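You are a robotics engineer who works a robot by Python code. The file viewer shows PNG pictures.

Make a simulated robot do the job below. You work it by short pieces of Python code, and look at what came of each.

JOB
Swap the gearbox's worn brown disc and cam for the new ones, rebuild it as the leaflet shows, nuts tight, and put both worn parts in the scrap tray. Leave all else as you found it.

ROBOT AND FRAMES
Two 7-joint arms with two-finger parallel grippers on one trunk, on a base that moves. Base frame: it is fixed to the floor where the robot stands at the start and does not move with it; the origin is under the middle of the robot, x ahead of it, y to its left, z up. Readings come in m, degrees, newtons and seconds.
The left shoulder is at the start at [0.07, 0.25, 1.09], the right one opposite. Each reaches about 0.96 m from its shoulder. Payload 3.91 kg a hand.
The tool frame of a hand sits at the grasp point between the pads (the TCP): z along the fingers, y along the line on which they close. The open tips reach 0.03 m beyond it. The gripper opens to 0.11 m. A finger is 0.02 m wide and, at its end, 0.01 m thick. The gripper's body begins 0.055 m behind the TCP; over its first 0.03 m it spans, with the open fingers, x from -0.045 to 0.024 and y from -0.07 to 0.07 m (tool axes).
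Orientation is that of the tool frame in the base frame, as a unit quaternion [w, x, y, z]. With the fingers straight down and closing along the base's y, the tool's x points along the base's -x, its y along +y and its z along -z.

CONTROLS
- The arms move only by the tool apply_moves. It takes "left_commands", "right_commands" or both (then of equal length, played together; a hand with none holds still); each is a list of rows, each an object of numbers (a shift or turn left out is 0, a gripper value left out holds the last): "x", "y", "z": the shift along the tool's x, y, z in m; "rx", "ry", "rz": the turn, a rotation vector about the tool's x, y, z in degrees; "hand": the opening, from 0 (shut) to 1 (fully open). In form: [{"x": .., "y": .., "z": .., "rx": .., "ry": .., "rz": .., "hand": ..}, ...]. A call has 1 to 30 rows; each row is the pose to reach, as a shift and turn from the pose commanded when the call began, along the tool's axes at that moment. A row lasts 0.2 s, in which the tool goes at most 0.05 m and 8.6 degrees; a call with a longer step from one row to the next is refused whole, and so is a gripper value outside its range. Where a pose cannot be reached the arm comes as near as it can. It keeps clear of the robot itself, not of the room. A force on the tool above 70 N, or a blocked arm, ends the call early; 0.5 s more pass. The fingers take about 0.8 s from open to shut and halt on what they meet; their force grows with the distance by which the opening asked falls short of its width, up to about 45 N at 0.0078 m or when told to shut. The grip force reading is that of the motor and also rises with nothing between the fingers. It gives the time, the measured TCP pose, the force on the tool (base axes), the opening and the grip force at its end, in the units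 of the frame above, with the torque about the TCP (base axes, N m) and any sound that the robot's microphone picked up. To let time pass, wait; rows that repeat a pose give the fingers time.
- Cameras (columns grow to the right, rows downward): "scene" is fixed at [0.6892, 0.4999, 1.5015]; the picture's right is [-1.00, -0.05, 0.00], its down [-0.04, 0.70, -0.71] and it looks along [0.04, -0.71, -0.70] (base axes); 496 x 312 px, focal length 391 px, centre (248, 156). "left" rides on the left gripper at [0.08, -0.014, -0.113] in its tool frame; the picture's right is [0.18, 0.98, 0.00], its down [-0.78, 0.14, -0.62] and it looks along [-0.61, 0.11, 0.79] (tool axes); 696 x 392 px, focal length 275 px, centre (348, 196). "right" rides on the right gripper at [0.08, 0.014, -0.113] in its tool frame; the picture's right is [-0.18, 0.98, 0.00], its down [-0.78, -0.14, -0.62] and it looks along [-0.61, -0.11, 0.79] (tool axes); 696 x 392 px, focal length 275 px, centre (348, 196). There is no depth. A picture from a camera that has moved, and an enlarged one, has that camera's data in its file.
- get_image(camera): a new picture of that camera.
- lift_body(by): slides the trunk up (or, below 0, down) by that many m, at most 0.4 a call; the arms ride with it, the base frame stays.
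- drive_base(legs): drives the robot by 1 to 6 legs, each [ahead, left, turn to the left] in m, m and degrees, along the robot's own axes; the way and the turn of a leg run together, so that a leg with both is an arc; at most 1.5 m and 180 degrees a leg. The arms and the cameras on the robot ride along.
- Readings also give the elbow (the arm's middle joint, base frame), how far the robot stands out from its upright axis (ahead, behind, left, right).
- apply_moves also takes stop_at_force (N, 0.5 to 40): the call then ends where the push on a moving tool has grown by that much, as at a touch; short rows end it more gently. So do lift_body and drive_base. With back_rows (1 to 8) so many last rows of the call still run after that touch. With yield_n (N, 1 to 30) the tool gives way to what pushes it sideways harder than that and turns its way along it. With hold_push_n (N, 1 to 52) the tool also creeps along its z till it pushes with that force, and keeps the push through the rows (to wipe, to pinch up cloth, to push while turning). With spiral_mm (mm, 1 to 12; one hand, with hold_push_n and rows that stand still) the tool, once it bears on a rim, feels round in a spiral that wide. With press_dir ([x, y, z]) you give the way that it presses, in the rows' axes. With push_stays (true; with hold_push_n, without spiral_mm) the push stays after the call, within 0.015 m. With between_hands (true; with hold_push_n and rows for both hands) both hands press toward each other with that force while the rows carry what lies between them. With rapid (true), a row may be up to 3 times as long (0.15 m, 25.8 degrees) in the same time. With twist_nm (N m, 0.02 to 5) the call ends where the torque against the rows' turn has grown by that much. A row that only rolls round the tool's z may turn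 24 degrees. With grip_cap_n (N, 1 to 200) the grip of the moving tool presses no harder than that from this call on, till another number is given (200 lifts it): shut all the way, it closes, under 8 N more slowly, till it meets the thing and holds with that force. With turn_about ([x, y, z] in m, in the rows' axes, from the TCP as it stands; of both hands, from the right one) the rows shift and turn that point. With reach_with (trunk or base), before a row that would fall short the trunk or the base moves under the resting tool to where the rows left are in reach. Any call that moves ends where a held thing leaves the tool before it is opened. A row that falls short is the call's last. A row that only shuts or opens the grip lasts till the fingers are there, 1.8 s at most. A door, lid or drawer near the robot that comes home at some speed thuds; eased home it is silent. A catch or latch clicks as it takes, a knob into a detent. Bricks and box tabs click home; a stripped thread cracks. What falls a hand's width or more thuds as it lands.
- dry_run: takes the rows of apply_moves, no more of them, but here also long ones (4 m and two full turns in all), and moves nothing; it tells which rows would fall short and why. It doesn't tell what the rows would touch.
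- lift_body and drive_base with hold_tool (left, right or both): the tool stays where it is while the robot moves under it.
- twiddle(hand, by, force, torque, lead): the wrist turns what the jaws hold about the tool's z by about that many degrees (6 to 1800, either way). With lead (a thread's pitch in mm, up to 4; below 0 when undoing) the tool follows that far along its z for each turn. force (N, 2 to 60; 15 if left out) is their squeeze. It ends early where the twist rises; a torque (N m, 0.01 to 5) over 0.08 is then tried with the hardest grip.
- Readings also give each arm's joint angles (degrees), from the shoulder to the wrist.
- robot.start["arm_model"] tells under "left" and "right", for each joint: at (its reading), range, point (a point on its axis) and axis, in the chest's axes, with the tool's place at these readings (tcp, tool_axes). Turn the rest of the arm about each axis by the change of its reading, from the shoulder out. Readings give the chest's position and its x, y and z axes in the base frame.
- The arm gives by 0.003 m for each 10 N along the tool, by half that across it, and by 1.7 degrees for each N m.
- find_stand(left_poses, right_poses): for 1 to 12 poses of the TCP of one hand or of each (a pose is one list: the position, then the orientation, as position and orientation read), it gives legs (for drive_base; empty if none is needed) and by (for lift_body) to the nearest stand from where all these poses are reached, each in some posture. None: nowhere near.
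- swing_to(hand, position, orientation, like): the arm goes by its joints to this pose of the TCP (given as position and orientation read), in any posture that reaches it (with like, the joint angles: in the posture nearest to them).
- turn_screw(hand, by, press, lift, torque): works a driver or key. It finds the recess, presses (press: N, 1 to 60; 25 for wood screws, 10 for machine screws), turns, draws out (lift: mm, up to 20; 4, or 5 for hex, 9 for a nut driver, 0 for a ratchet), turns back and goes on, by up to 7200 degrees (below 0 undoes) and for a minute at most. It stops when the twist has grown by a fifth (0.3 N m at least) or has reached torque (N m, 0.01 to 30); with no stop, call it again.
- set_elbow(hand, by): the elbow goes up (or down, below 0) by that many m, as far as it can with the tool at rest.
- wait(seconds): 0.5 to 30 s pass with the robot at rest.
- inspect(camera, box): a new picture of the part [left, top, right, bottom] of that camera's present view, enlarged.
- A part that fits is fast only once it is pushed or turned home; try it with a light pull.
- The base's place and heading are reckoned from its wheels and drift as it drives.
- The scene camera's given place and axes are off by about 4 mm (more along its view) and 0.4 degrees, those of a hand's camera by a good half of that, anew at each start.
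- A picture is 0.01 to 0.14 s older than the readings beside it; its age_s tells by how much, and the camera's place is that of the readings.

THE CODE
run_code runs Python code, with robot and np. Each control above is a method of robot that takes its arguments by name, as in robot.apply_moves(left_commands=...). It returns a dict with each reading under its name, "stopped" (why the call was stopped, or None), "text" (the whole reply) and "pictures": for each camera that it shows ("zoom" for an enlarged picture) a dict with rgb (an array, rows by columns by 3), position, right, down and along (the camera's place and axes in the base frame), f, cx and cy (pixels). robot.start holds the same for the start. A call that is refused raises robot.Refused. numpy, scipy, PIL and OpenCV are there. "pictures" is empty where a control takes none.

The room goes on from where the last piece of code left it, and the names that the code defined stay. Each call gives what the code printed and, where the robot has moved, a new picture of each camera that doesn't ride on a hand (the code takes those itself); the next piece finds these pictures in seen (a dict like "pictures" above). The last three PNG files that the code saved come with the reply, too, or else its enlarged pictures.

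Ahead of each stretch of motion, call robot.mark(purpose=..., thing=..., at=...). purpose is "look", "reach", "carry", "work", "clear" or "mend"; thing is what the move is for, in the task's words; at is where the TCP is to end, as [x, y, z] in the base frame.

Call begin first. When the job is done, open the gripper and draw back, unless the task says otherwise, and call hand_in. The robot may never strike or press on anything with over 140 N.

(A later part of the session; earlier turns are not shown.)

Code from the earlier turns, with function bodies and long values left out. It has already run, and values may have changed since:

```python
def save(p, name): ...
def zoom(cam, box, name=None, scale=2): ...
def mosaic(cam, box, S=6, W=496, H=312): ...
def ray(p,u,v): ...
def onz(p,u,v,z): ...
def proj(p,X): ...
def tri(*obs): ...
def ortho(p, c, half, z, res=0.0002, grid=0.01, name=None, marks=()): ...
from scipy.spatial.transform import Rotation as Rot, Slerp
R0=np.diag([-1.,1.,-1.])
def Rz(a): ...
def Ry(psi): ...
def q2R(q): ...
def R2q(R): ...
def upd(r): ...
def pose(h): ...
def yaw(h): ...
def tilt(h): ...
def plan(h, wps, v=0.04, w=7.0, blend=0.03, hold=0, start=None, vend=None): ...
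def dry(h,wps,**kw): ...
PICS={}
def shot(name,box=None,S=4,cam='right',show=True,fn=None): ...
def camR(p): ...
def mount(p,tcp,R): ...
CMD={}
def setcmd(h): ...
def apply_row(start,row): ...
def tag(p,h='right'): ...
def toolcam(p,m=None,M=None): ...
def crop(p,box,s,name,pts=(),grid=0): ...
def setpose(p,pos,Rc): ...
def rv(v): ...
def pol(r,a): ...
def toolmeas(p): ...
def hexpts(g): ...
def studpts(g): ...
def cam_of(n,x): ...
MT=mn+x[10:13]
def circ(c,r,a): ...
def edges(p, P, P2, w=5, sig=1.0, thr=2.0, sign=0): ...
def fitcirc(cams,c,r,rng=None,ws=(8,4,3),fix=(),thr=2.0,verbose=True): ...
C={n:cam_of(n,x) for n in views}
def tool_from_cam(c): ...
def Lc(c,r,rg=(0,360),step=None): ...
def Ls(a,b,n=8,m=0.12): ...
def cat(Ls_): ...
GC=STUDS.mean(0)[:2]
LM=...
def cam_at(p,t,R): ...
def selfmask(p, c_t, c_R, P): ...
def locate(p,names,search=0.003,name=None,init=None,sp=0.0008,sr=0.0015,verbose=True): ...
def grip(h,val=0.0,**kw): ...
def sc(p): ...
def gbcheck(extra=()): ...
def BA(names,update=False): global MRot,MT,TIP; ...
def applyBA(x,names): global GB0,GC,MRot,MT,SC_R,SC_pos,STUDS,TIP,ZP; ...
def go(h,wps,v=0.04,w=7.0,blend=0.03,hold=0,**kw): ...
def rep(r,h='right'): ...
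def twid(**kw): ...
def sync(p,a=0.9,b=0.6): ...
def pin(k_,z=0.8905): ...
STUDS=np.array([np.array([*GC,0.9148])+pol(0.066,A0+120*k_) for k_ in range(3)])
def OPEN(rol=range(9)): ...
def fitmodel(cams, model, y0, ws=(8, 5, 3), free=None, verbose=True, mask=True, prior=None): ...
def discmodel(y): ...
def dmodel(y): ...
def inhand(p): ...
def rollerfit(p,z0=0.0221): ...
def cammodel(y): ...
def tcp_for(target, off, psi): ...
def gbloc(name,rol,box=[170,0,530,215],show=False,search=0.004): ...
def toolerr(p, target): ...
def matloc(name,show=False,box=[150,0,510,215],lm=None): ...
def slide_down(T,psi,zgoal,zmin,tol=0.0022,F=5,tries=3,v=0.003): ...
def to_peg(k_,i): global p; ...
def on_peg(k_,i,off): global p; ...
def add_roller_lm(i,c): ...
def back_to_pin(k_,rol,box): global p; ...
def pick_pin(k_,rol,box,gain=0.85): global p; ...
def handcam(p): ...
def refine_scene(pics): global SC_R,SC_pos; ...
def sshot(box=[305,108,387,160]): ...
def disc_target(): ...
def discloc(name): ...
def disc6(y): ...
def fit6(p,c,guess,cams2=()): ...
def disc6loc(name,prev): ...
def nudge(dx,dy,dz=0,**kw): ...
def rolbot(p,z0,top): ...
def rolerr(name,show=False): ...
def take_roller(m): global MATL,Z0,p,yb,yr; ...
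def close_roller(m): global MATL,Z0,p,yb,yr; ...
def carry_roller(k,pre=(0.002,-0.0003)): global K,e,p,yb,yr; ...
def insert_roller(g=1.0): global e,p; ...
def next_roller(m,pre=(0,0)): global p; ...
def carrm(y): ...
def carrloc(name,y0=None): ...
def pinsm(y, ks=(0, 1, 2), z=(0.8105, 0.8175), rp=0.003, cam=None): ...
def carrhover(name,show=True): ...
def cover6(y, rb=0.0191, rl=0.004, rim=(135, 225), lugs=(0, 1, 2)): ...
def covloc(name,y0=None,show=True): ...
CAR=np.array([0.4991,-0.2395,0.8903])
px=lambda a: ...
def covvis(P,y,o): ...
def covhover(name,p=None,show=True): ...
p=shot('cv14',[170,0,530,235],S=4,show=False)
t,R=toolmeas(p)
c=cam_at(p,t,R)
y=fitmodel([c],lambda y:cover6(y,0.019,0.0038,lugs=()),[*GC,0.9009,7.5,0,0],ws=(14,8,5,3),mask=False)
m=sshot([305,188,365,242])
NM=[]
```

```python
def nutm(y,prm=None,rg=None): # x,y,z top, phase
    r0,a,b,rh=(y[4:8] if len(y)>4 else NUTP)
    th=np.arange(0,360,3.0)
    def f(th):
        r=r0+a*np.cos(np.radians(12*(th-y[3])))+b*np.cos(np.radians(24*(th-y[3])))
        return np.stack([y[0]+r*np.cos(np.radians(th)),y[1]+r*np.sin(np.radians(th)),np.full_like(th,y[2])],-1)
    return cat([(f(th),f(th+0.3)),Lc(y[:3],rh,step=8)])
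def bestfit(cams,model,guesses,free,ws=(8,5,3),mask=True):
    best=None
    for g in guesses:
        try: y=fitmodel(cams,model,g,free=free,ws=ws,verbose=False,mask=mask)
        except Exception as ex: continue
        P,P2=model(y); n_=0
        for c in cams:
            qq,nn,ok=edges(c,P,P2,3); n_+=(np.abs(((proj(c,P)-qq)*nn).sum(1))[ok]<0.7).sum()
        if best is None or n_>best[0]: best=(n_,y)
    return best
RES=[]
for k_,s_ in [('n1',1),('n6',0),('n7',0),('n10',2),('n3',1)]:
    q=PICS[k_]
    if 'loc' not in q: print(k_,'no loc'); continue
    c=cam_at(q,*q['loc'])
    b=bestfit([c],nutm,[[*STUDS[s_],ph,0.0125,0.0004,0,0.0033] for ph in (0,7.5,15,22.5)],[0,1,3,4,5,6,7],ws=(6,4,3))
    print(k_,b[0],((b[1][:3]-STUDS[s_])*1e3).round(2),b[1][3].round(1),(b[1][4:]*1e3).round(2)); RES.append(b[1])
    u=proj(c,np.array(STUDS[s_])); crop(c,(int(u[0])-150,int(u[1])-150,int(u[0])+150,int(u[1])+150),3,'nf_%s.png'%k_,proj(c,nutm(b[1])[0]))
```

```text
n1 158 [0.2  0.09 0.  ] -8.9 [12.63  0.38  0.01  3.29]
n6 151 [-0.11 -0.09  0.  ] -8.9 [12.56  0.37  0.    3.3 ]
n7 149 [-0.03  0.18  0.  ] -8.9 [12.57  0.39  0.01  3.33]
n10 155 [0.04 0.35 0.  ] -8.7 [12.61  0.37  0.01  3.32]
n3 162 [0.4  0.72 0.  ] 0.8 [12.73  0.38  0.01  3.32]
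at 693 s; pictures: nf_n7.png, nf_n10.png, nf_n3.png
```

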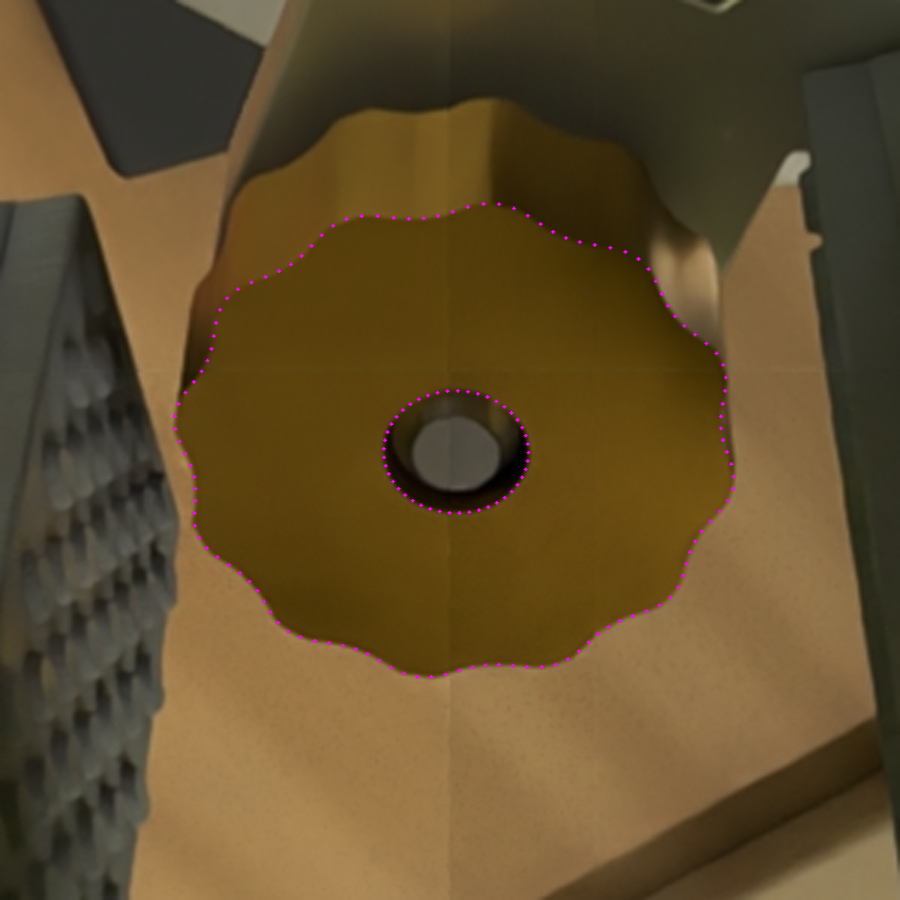

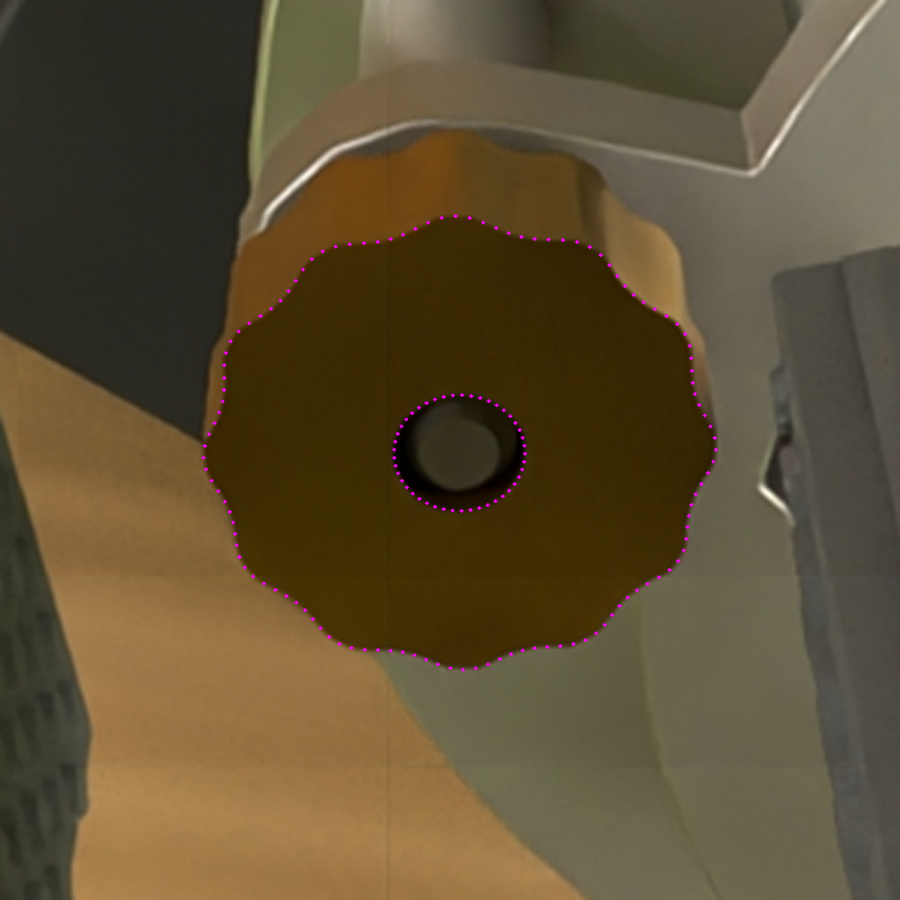

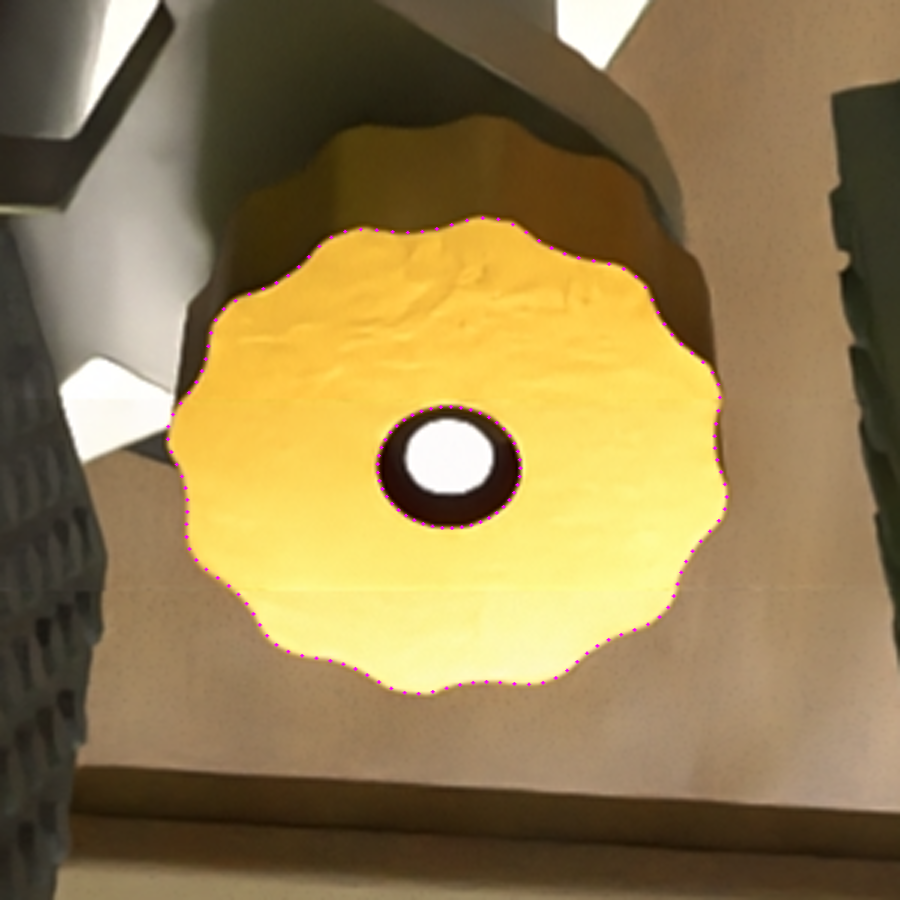

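```python
NUTP=(0.01259,0.00038,0.0,0.00331)
def nutfit(p,c,g,free=(0,1,2,3),name=None,ws=(16,8,4,3),phs=(0,7.5,15,22.5)):
    # first the hole alone, then the outline
    h=fitmodel([c],lambda y:Lc(y[:3],0.00331,step=8),g[:3],free=[0,1],ws=(22,12,5,3),verbose=False,mask=False)
    b=bestfit([c],nutm,[[*h[:3],ph] for ph in phs],list(free),ws=(6,4,3))
    if name: crop(c,(0,0,c['rgb'].shape[1],c['rgb'].shape[0]),1,name,proj(c,nutm(b[1])[0]))
    return b[1],b[0]
def nutmat(name,g,show=True):
    p=shot(name,[250,60,450,215],S=5,show=False); t,R=toolmeas(p); c=cam_at(p,t,R)
    y,n_=nutfit(p,c,g,name=name+'.png' if show else None)
    print('nut',y.round(4),n_,'in tool',(R.T@(y[:3]-t)*1e3).round(2),'world',((y[:3]-t)*1e3).round(2)); return p,y,y[:3]-t
N1=np.array([0.5642,-0.0666]); t,R=CMD['right']
robot.mark(purpose='reach',thing='thumb nut',at=[*N1,0.841])
go('right',[((t[0],t[1],0.975),7.5,0.11),((0.55,-0.11,0.965),65,0.05),((*N1,0.91),90,0.036),((*N1,0.862),90,0.036)],blend=0.025,v=0.04)
p,y,d=nutmat('u1',[*N1,0.823])
```

```text
t 696.4 | p [ 0.5626 -0.0676  0.8628] yaw 89.92 tilt [-0.08 -0.08] F [0.8, 0.2, -0.7] T [0.02, 0.01, 0.02] open 0.0358 gf 0.0
    meas-cmd mm [-1.6 -1.   0.8] deg [ 0.08 -0.08 -0.08]
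nut [ 0.5648 -0.0666  0.8231 11.2465] 165 in tool [-1.35 -1.57 40.49] world [  1.64   1.43 -40.48]
at 696 s; pictures: scene, u1.png
```

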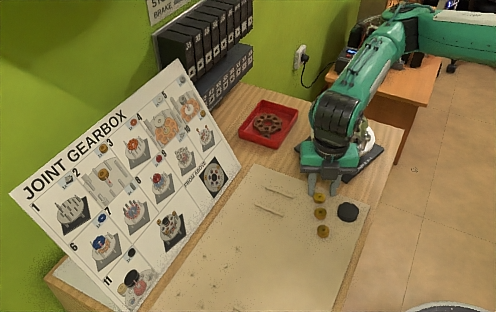

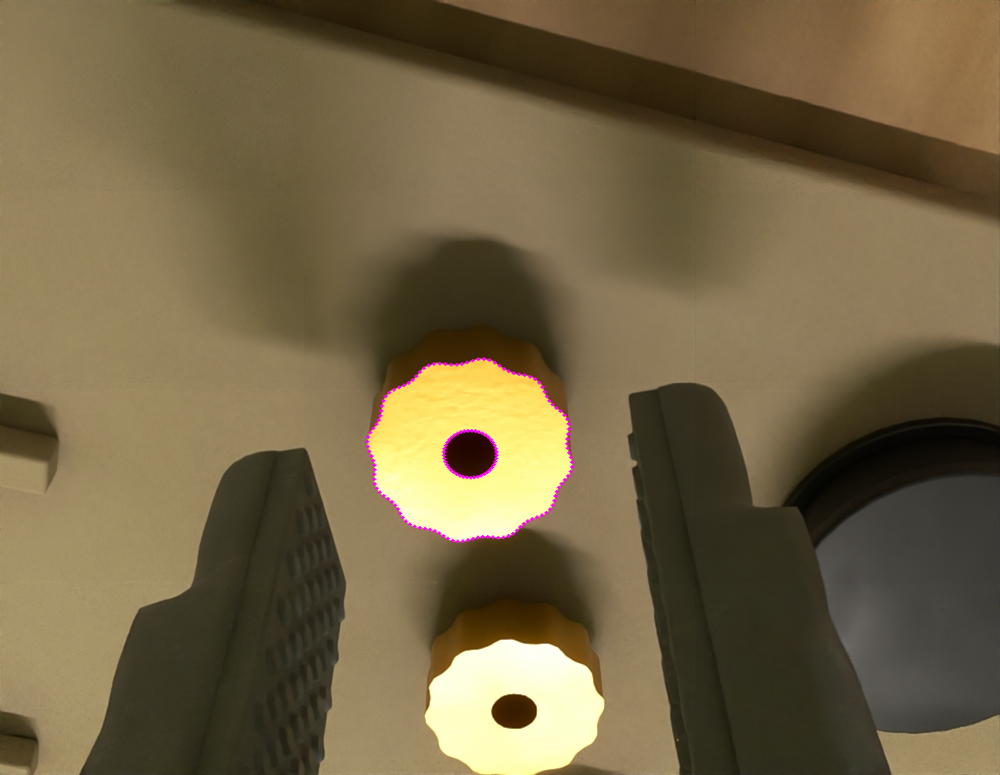

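```python
def take_nut(name,y,d):
    global NO,NPH,p
    t,R=CMD['right']; ya=90+((y[3]-15+15)%30-15); print('yaw',ya)
    go('right',[(t+np.array([0.85*d[0],0.85*d[1],d[2]+0.0179]),ya)],v=0.015)
    p,y,d=nutmat(name+'b',y,show=False)
    if np.linalg.norm(d[:2])>0.0016 or abs(d[2]+0.0179)>0.0016:
        save(p,'nb.png'); return y,d,False
    return close_nut(name,y)
def close_nut(name,y):
    global NO,p
    grip('right',0.0,grip_cap_n=30)
    p,y,d=nutmat(name+'c',y); NO=toolmeas(p)[1].T@d
    return y,d,True
y,d,ok=take_nut('u1',y,d); print(ok)
```

```text
yaw 86.24651079371682
t 697.5 | p [ 0.5645 -0.0681  0.8407] yaw 86.35 tilt [ 0.08 -0.08] F [0.0, 0.2, 0.7] T [0.0, 0.01, -0.01] open 0.0358 gf 0.1
    meas-cmd mm [-1.1 -2.7  1.3] deg [0.08 0.08 0.11]
nut [ 0.5639 -0.0673  0.8232 11.2945] 165 in tool [ 0.15  0.48 17.55] world [ -0.51  -0.08 -17.55]
t 698.7 | p [ 0.5648 -0.0679  0.8409] yaw 86.35 tilt [-0.01 -0.16] F [-0.6, -0.4, 0.0] T [0.03, 0.02, -0.01] open 0.0233 gf 26.5
nut [ 0.5646 -0.0667  0.8238  5.3274] 133 in tool [-0.26  0.12 17.22] world [ -0.1    0.31 -17.22]
True
at 699 s; pictures: scene, u1c.png
```

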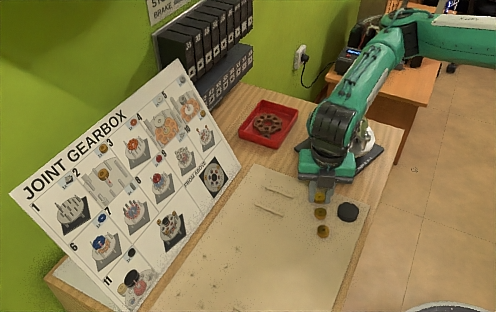

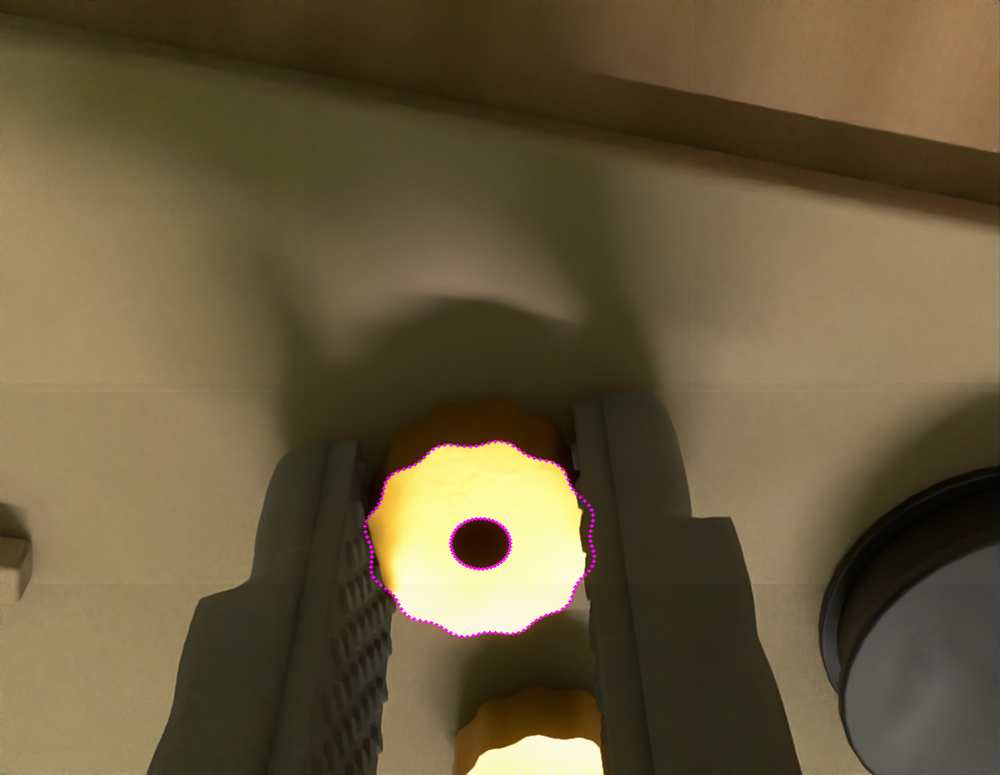

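```python
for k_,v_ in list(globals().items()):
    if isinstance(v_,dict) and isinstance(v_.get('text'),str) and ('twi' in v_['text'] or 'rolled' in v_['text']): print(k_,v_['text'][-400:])
CVP=[0.5000,-0.2394,0.9009,7.55,0,0]
LM['cov2']=cover6(CVP,0.019,0.0038,lugs=(),rim=None)
def nutmask(P,t,R,o):
    # hide what lies behind the held nut or the hub
    ok=np.ones(len(P),bool); cam=t+R@MT
    for c_,r_,zs in ((t+R@o,0.0145,(0,-0.005,-0.01,-0.014)),(CAR+[0,0,0.0222],0.0195,(0.0,-0.004,-0.008,-0.0114)),(CAR+[0,0,0.0335],0.007,(0,-0.005))):
        for dz in zs:
            z=c_[2]+dz; s=(z-cam[2])/(P[:,2]-cam[2]); Q=cam+(P-cam)*s[:,None]
            ok&=~((np.linalg.norm(Q[:,:2]-c_[:2],axis=1)<r_)&(s<0.995))
    return ok
def carry_nut(s,ya,pre=(0.001,0.0)):
    t,R=CMD['right']; T=tcp_for(STUDS[s],NO[:2],ya)
    robot.mark(purpose='carry',thing='thumb nut',at=[*T,0.937]); T=T+pre
    go('right',[((t[0],t[1],0.93),R),((0.5*(t[0]+T[0]),0.5*(t[1]+T[1]),0.985),ya),((*T,0.985),ya),((*T,0.9148+0.0035+0.014+NO[2]),ya)],blend=0.025,v=0.03)
carry_nut(1,86)
p=shot('u1d',[150,0,560,235],S=4,show=True)
m=sshot([325,105,385,157]); crop(m,(0,0,m['rgb'].shape[1],m['rgb'].shape[0]),3,'gb.png')
```

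```text
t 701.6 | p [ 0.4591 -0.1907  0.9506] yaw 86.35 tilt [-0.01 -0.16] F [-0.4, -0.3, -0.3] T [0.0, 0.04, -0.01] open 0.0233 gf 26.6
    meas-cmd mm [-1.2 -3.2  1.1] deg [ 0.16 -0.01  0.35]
at 702 s; pictures: scene, u1d.png, gb.png
```

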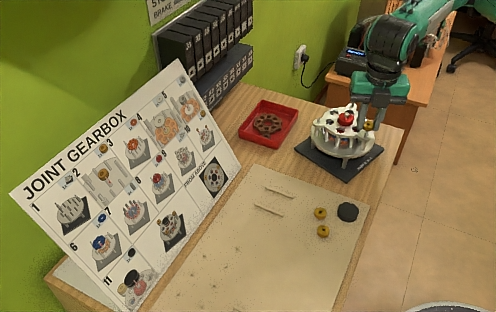

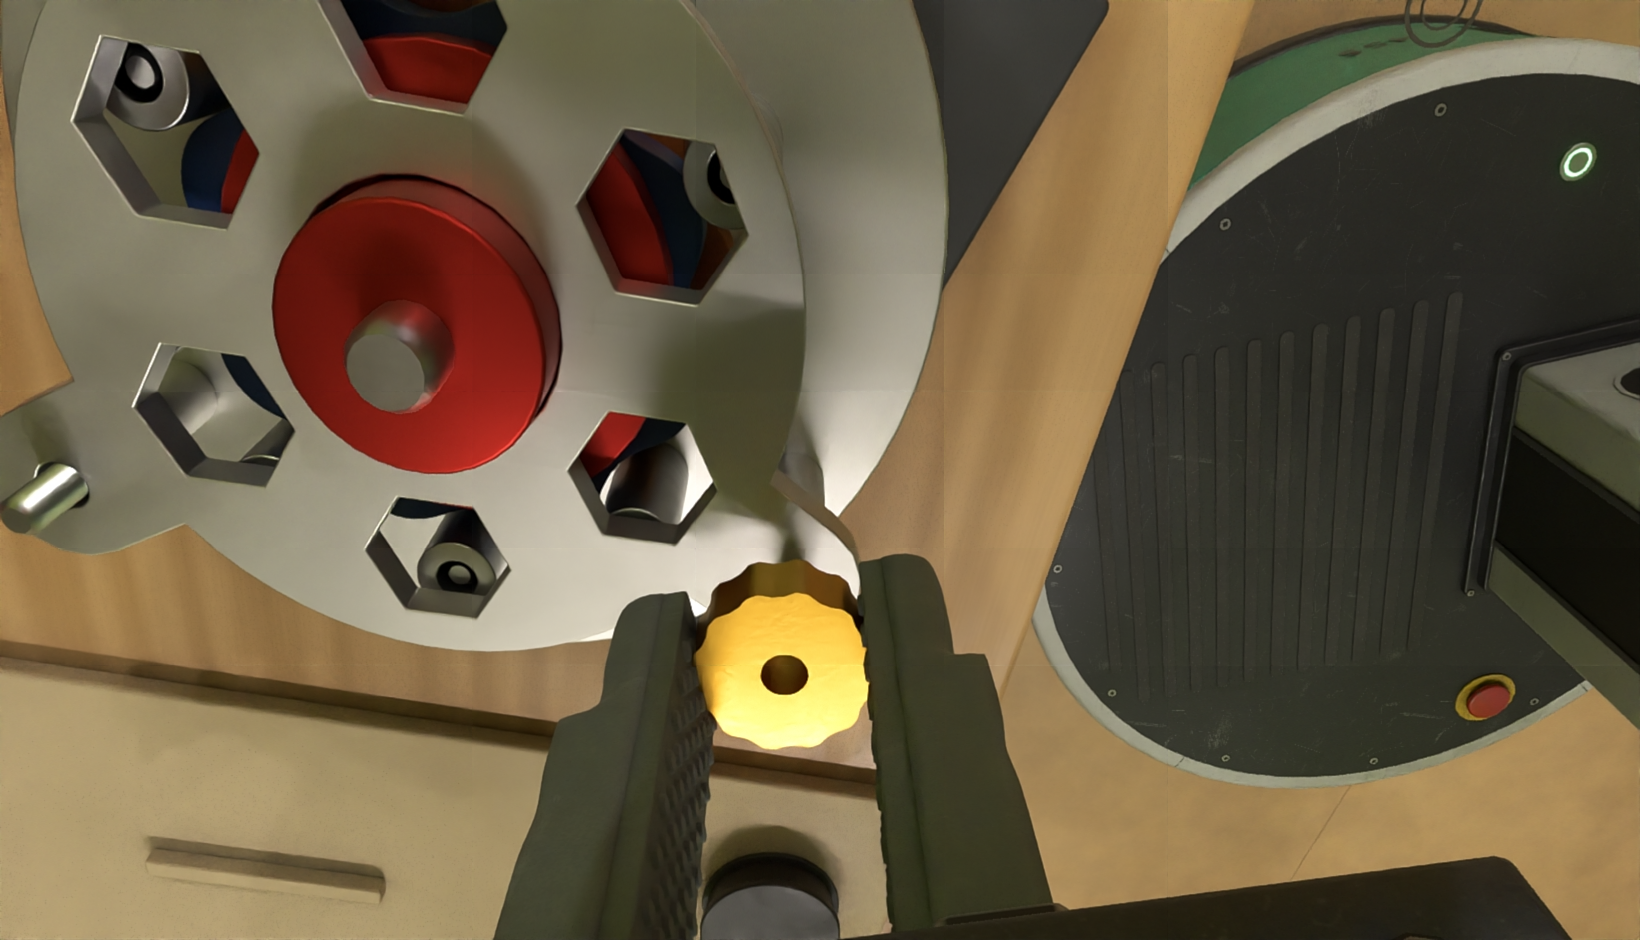

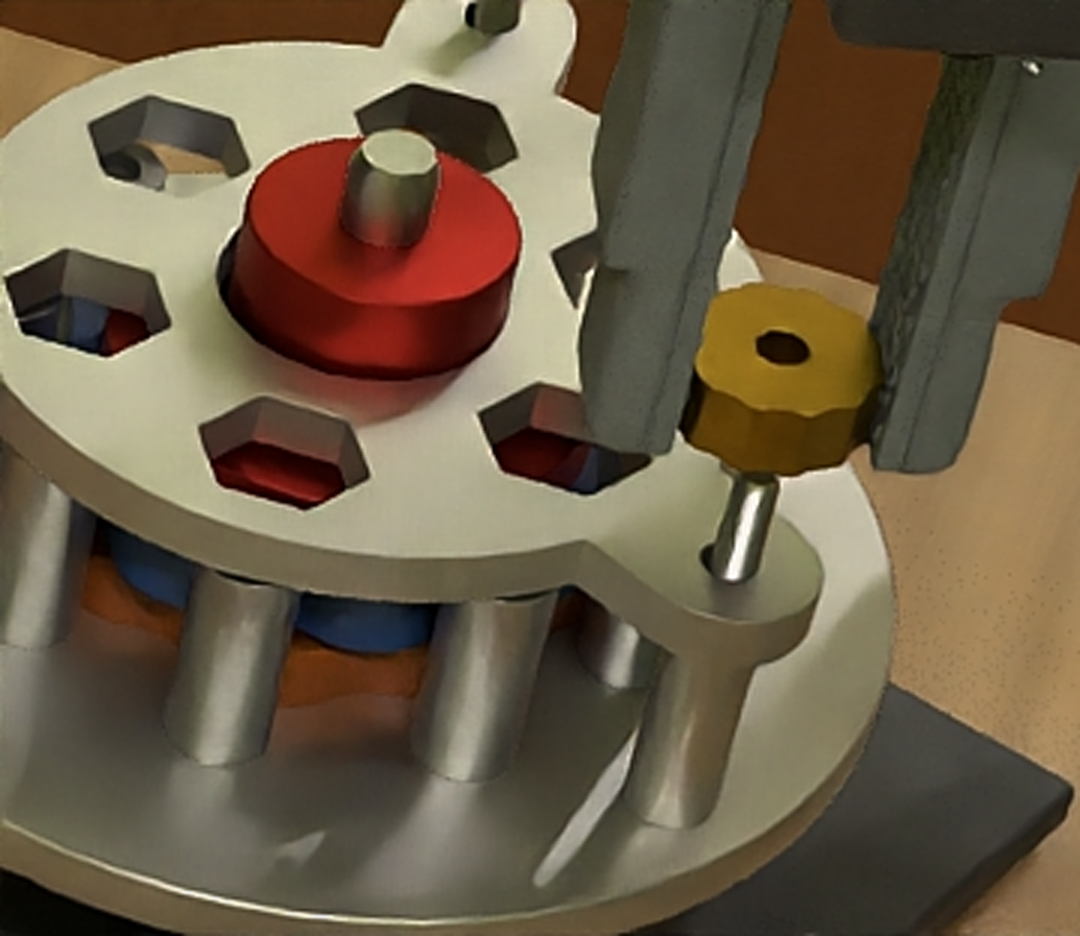

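```python
q=PICS['cv14']; t,R=toolmeas(q); c=cam_at(q,t,R)
P,P2=cat([LM[n] for n in ['plate','stud1','stud2','stub','hubtop','flange']]); v=covvis(P,np.array(CVP),np.array(c['position']))
c=locate(q,[(P[v],P2[v])],search=0.002)
CVP=fitmodel([c],lambda y:cover6(y,0.019,0.0038,lugs=()),CVP,free=[0,1,3],ws=(6,4,3),mask=False)
LM['cov2']=cat([tuple(a[:180] for a in cover6(CVP,0.019,0.0038,lugs=(),rim=None))]+[Lc(CVP[:3],0.0537,rg=(CVP[3]+18,CVP[3]+102,CVP[3]+138,CVP[3]+222,CVP[3]+258,CVP[3]+342))])
FREE=[0,1,2]
def gloc(name,s,p=None,box=[150,0,560,235],held=True,show=False):
    if p is None: p=shot(name,box,S=4,show=False)
    t,R=toolmeas(p); cam=t+R@MT
    P,P2=LM['plate']; v=covvis(P,CVP,cam)
    P,P2=cat([(P[v],P2[v]),LM['cov2']]+[LM['stud%d'%i] for i in FREE if i!=s])
    v=nutmask(P,t,R,NO if held else R.T@(np.array(STUDS[s])+[0,0,0.003]-t))
    c=locate(p,[(P[v],P2[v]),'hubtop','stub'],search=0.003); C[name]=c
    return p,c
def nuthover(name,s,p=None,show=True,held=True,g=None):
    global NO
    p,c=gloc(name,s,p,held=held); t,R=p['loc']
    y,n_=nutfit(p,c,(t+R@NO) if g is None else g)
    e=(y[:3]-STUDS[s])*1e3; o=R.T@(y[:3]-t)
    print('nut top - stud top',e.round(2),'phase %.1f'%(y[3]%30),'in tool',(o*1e3).round(2),'n',n_)
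    if show: crop(c,(0,0,c['rgb'].shape[1],c['rgb'].shape[0]),1,name+'.png',proj(c,np.r_[nutm(y)[0],p['obs'][0]]))
    return p,y,e
p,y,e=nuthover('u1d',1,PICS['u1d'])
ys=fitmodel([m],lambda y:Lc(y[:3],0.00331,step=10),y[:3],free=[0,1],ws=(6,4,3),mask=False); print('scene',((ys-STUDS[1])*1e3).round(2))
ys=fitmodel([m],lambda y:Lc(y[:3],0.0047,step=10),CAR+[0,0,0.0335],free=[0,1],ws=(6,4,3),mask=False); print('scene stub',((ys-CAR)*1e3).round(2))
```

```text
located [ 0.4996 -0.2395  0.9177] rot [0.07 0.15 7.67] | vs meas mm [-0.7   0.42 -0.49] vs cmd mm [ 0.07 -0.2   1.16] n 229 med 0.51
fit [ 0.4999 -0.2393  0.9009  7.582   0.      0.    ] n 262 med px 0.59
located [ 0.4598 -0.1907  0.9509] rot [ 0.14 -0.13 86.41] | vs meas mm [ 0.22  0.41 -0.59] vs cmd mm [-0.55 -3.25  1.35] n 394 med 0.50
nut top - stud top [ 0.46 -3.22 18.86] phase 5.4 in tool [-0.24  0.1  17.21] n 132
fit [ 0.4599 -0.1895  0.9337] n 36 med px 0.24
scene [ 0.69 -2.29 18.86]
fit [ 0.4993 -0.2393  0.9238] n 36 med px 0.04
scene stub [ 0.16  0.22 33.5 ]
at 702 s; pictures: u1d.png
```

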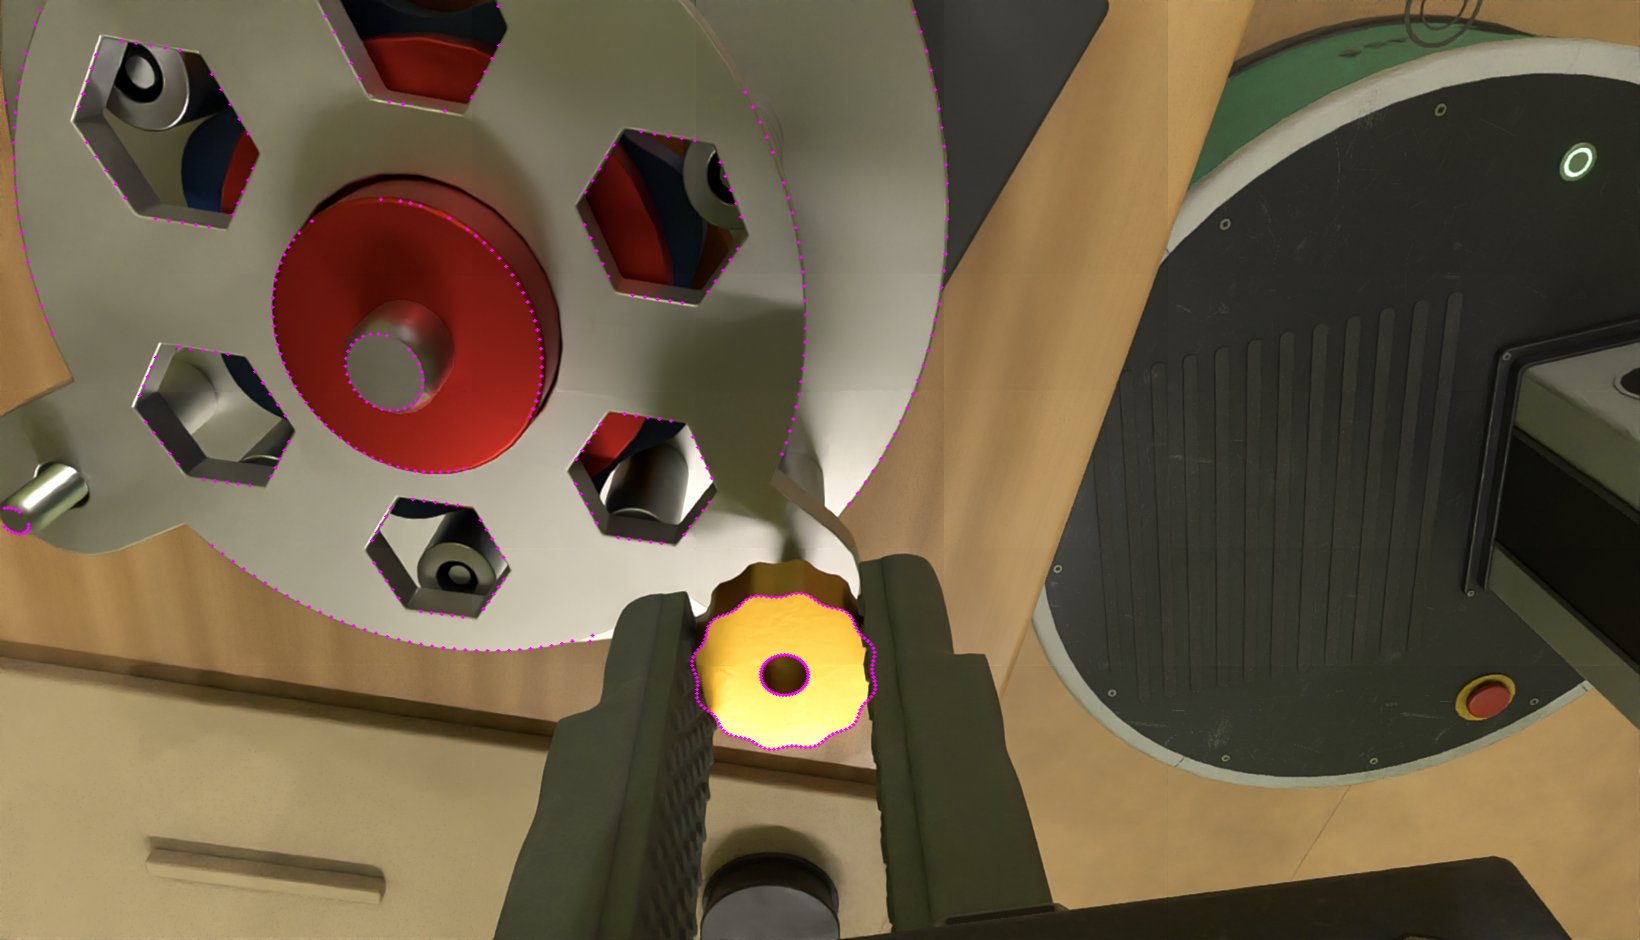

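```python
nudge(-0.4,2.5,-2.8)
p,y,e=nuthover('u1e',1)
```

```text
t 702.1 | p [ 0.4584 -0.1879  0.9466] yaw 86.35 tilt [-0.01 -0.16] F [0.0, 0.8, -0.2] T [0.01, -0.01, -0.03] open 0.0233 gf 26.7
    meas-cmd mm [-1.5 -2.9 -0.1] deg [ 0.16 -0.01  0.35]
located [ 0.4584 -0.1878  0.9471] rot [ 0.11 -0.05 86.39] | vs meas mm [0.01 0.09 0.32] vs cmd mm [-1.58 -2.77  0.34] n 361 med 0.48
nut top - stud top [-0.94 -0.17 14.91] phase 5.4 in tool [-0.33  0.08 17.36] n 131
at 702 s; pictures: scene, u1e.png
```

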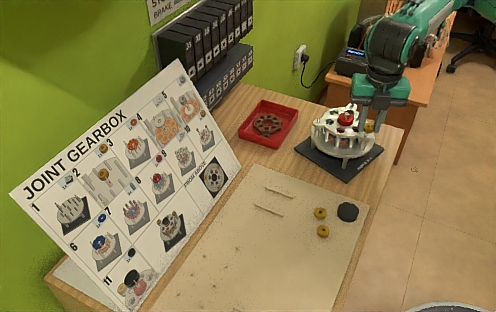

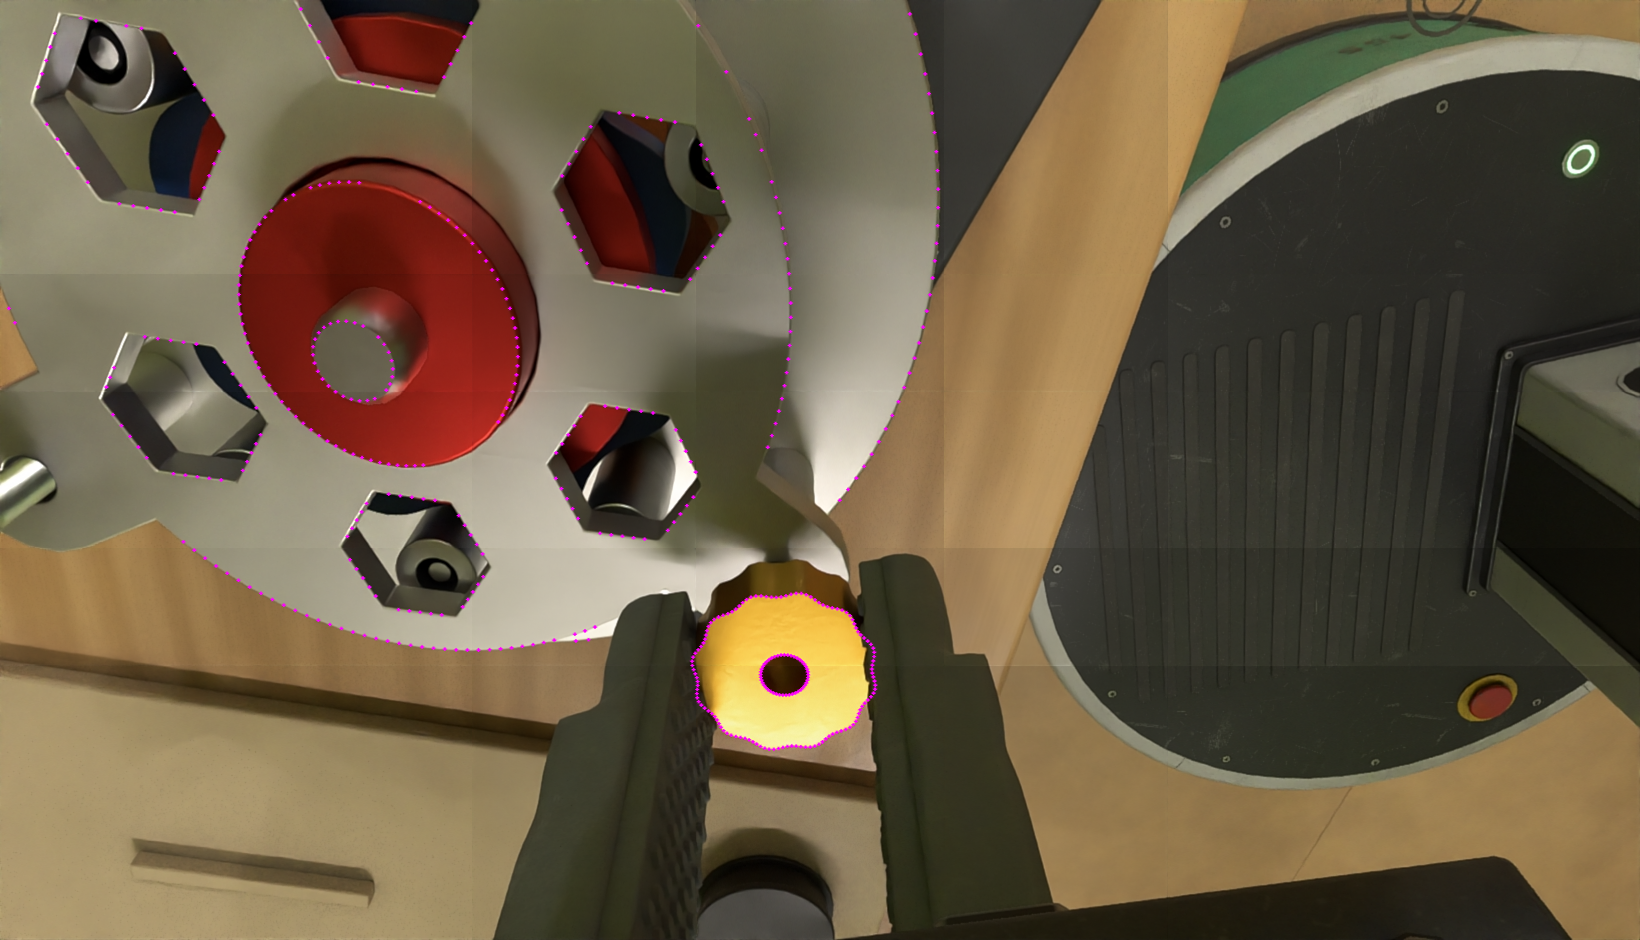

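```python
def seat_nut(name,s,e,g=1.0,F=5):
    t,R=CMD['right']; T=t[:2]-g*1e-3*e[:2]
    r=go('right',[((*T,t[2]-0.0002),R),((*T,t[2]-(e[2]-2.5)*1e-3),R)],v=0.003,blend=0.0003,stop_at_force=F)
    return nuthover(name,s)
p,y,e=seat_nut('u1f',1,e,1.05)
```

```text
t 703.4 | p [ 0.46   -0.1862  0.948 ] yaw 86.35 tilt [-0.01 -0.16] F [0.3, 0.2, -0.2] T [0.01, 0.01, 0.01] open 0.0233 gf 26.4
    stopped in row 4 (right hand): the force on the tool changed by as much as was asked; the commanded pose now lies on the row's line, as far along as the tool got
    meas-cmd mm [-0.9 -1.4 13.7] deg [ 0.16 -0.01  0.35]
    (cmd z reset)
located [ 0.4602 -0.1867  0.9466] rot [ 0.16 -0.09 86.38] | vs meas mm [ 0.17 -0.66 -1.3 ] vs cmd mm [-0.75 -1.94 -1.41] n 360 med 0.50
nut top - stud top [ 0.86  0.83 14.49] phase 5.4 in tool [-0.3   0.09 17.3 ] n 131
at 703 s; pictures: scene, u1f.png
```

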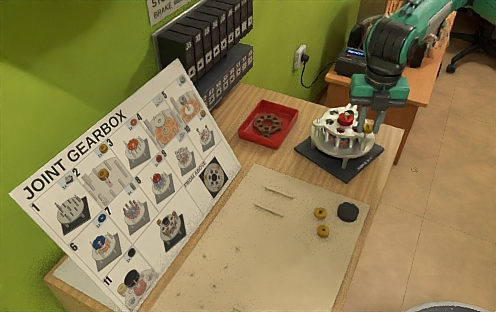

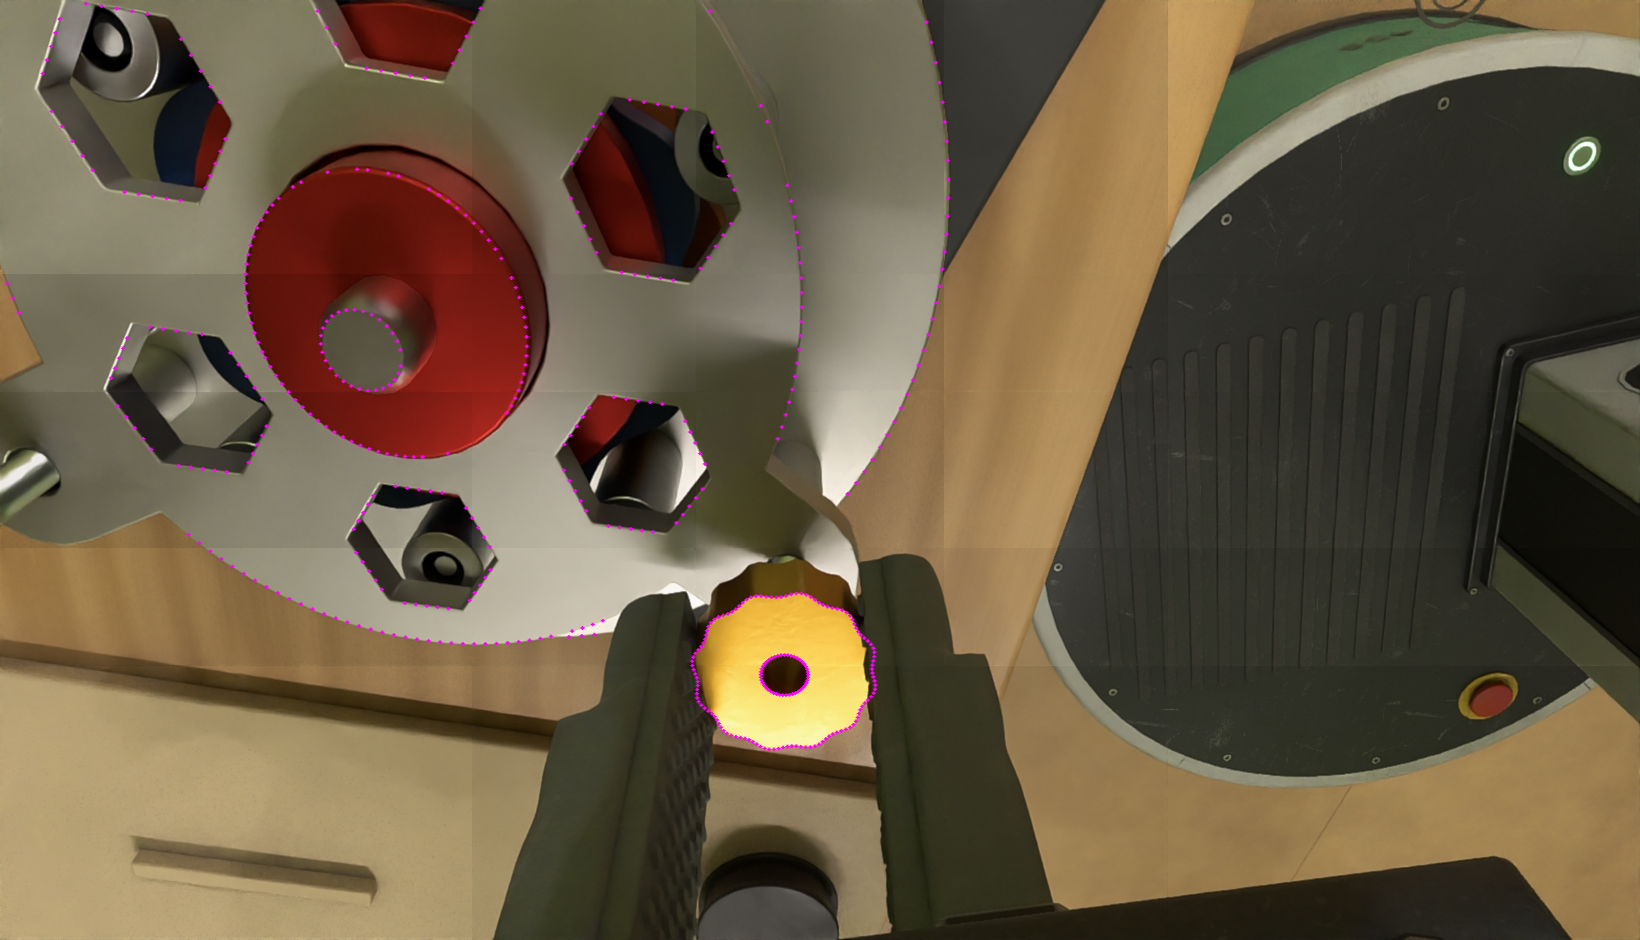

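```python
t,R=CMD['right']
r=go('right',[(t+np.array([-0.6,-0.6,-0.3])*1e-3,R),(t+np.array([-0.9,-0.9,-2.5])*1e-3,R),(t+np.array([-0.9,-0.9,-12.0])*1e-3,R)],v=0.002,blend=0.0003,stop_at_force=8)
p,y,e=nuthover('u1g',1)
```

```text
t 704.8 | p [ 0.4597 -0.1865  0.948 ] yaw 86.35 tilt [-0.01 -0.16] F [-0.3, 0.7, 0.8] T [-0.02, -0.02, 0.02] open 0.0233 gf 26.5
    stopped in row 4 (right hand): the force on the tool changed by as much as was asked; the commanded pose now lies on the row's line, as far along as the tool got
    meas-cmd mm [-0.3 -0.8 12. ] deg [ 0.16 -0.01  0.35]
    (cmd z reset)
located [ 0.4602 -0.1866  0.9467] rot [ 0.18 -0.09 86.39] | vs meas mm [ 0.46 -0.23 -1.21] vs cmd mm [ 0.18 -0.91 -1.32] n 352 med 0.50
nut top - stud top [ 0.88  0.94 14.62] phase 5.5 in tool [-0.27  0.09 17.26] n 129
at 705 s; pictures: scene, u1g.png
```

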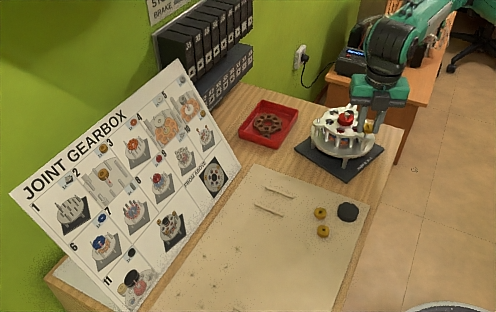

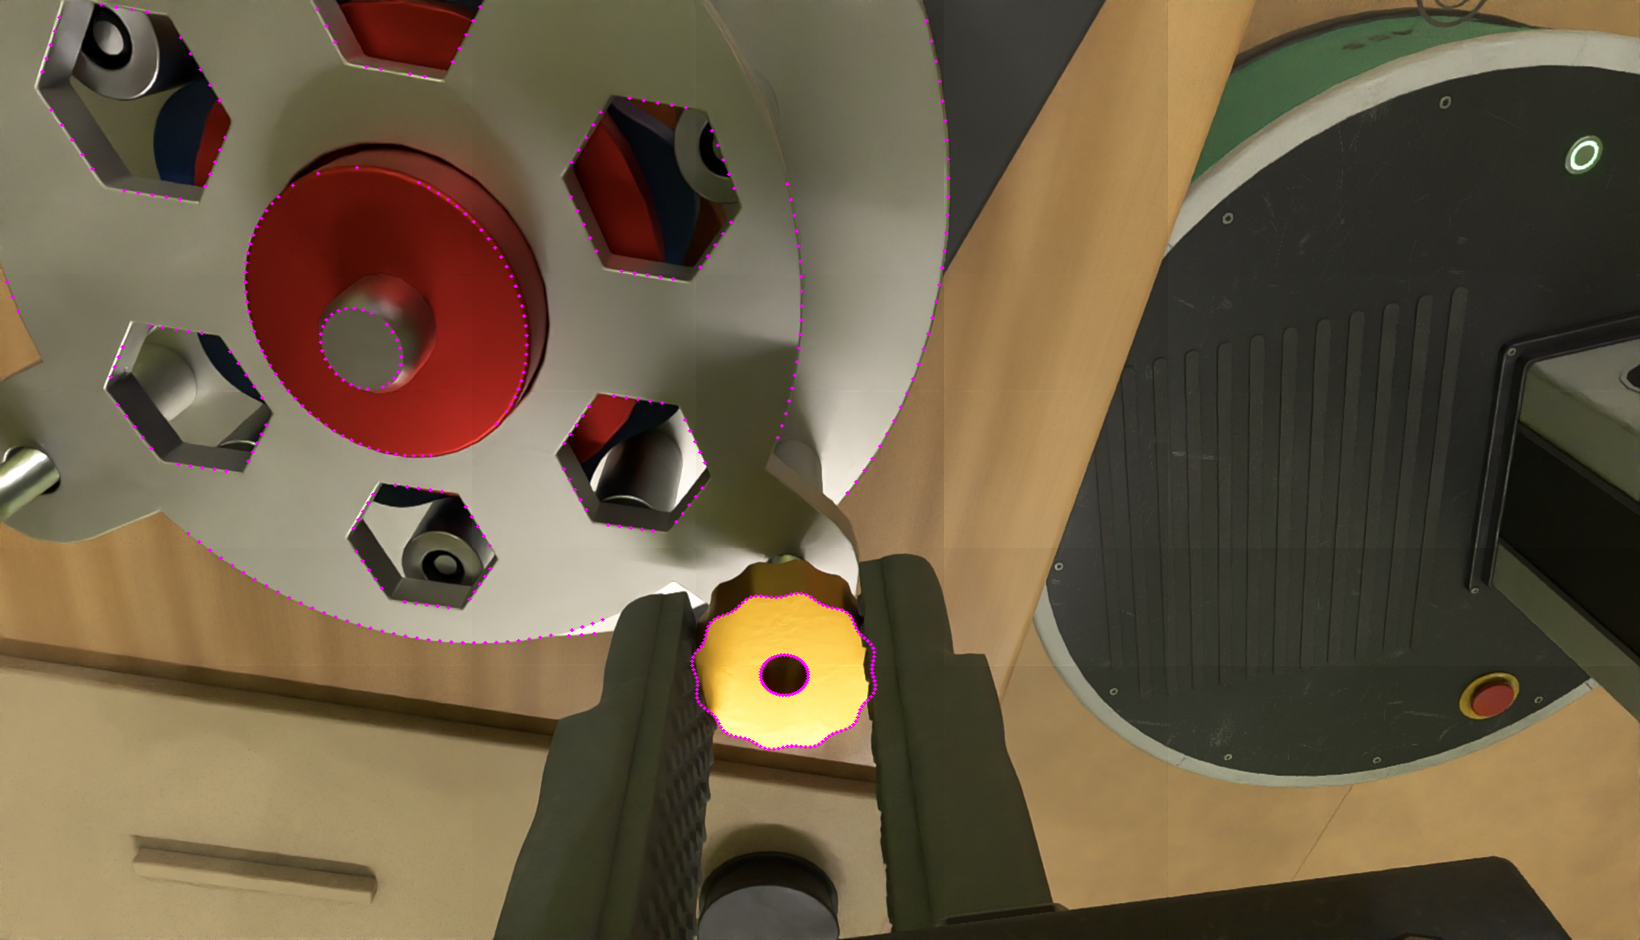

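```python
nudge(-0.9,-0.9,0.6)
p,y,e=nuthover('u1h',1,show=False)
if np.linalg.norm(e[:2])<0.65: p,y,e=seat_nut('u1i',1,e,0.3)
else: save(p,'u1h.png')
```

```text
t 705.0 | p [ 0.4597 -0.1867  0.948 ] yaw 86.35 tilt [-0.01 -0.16] F [0.0, -0.4, -0.2] T [0.01, 0.01, 0.02] open 0.0233 gf 26.5
    meas-cmd mm [ 0.6 -0.1 -0.6] deg [ 0.16 -0.01  0.35]
located [ 0.4599 -0.1865  0.9467] rot [ 0.17 -0.09 86.4 ] | vs meas mm [ 0.17  0.1  -1.18] vs cmd mm [ 0.78  0.12 -1.9 ] n 356 med 0.50
nut top - stud top [ 0.58  1.03 14.69] phase 4.9 in tool [-0.24  0.09 17.21] n 129
at 705 s; pictures: scene, u1h.png
```

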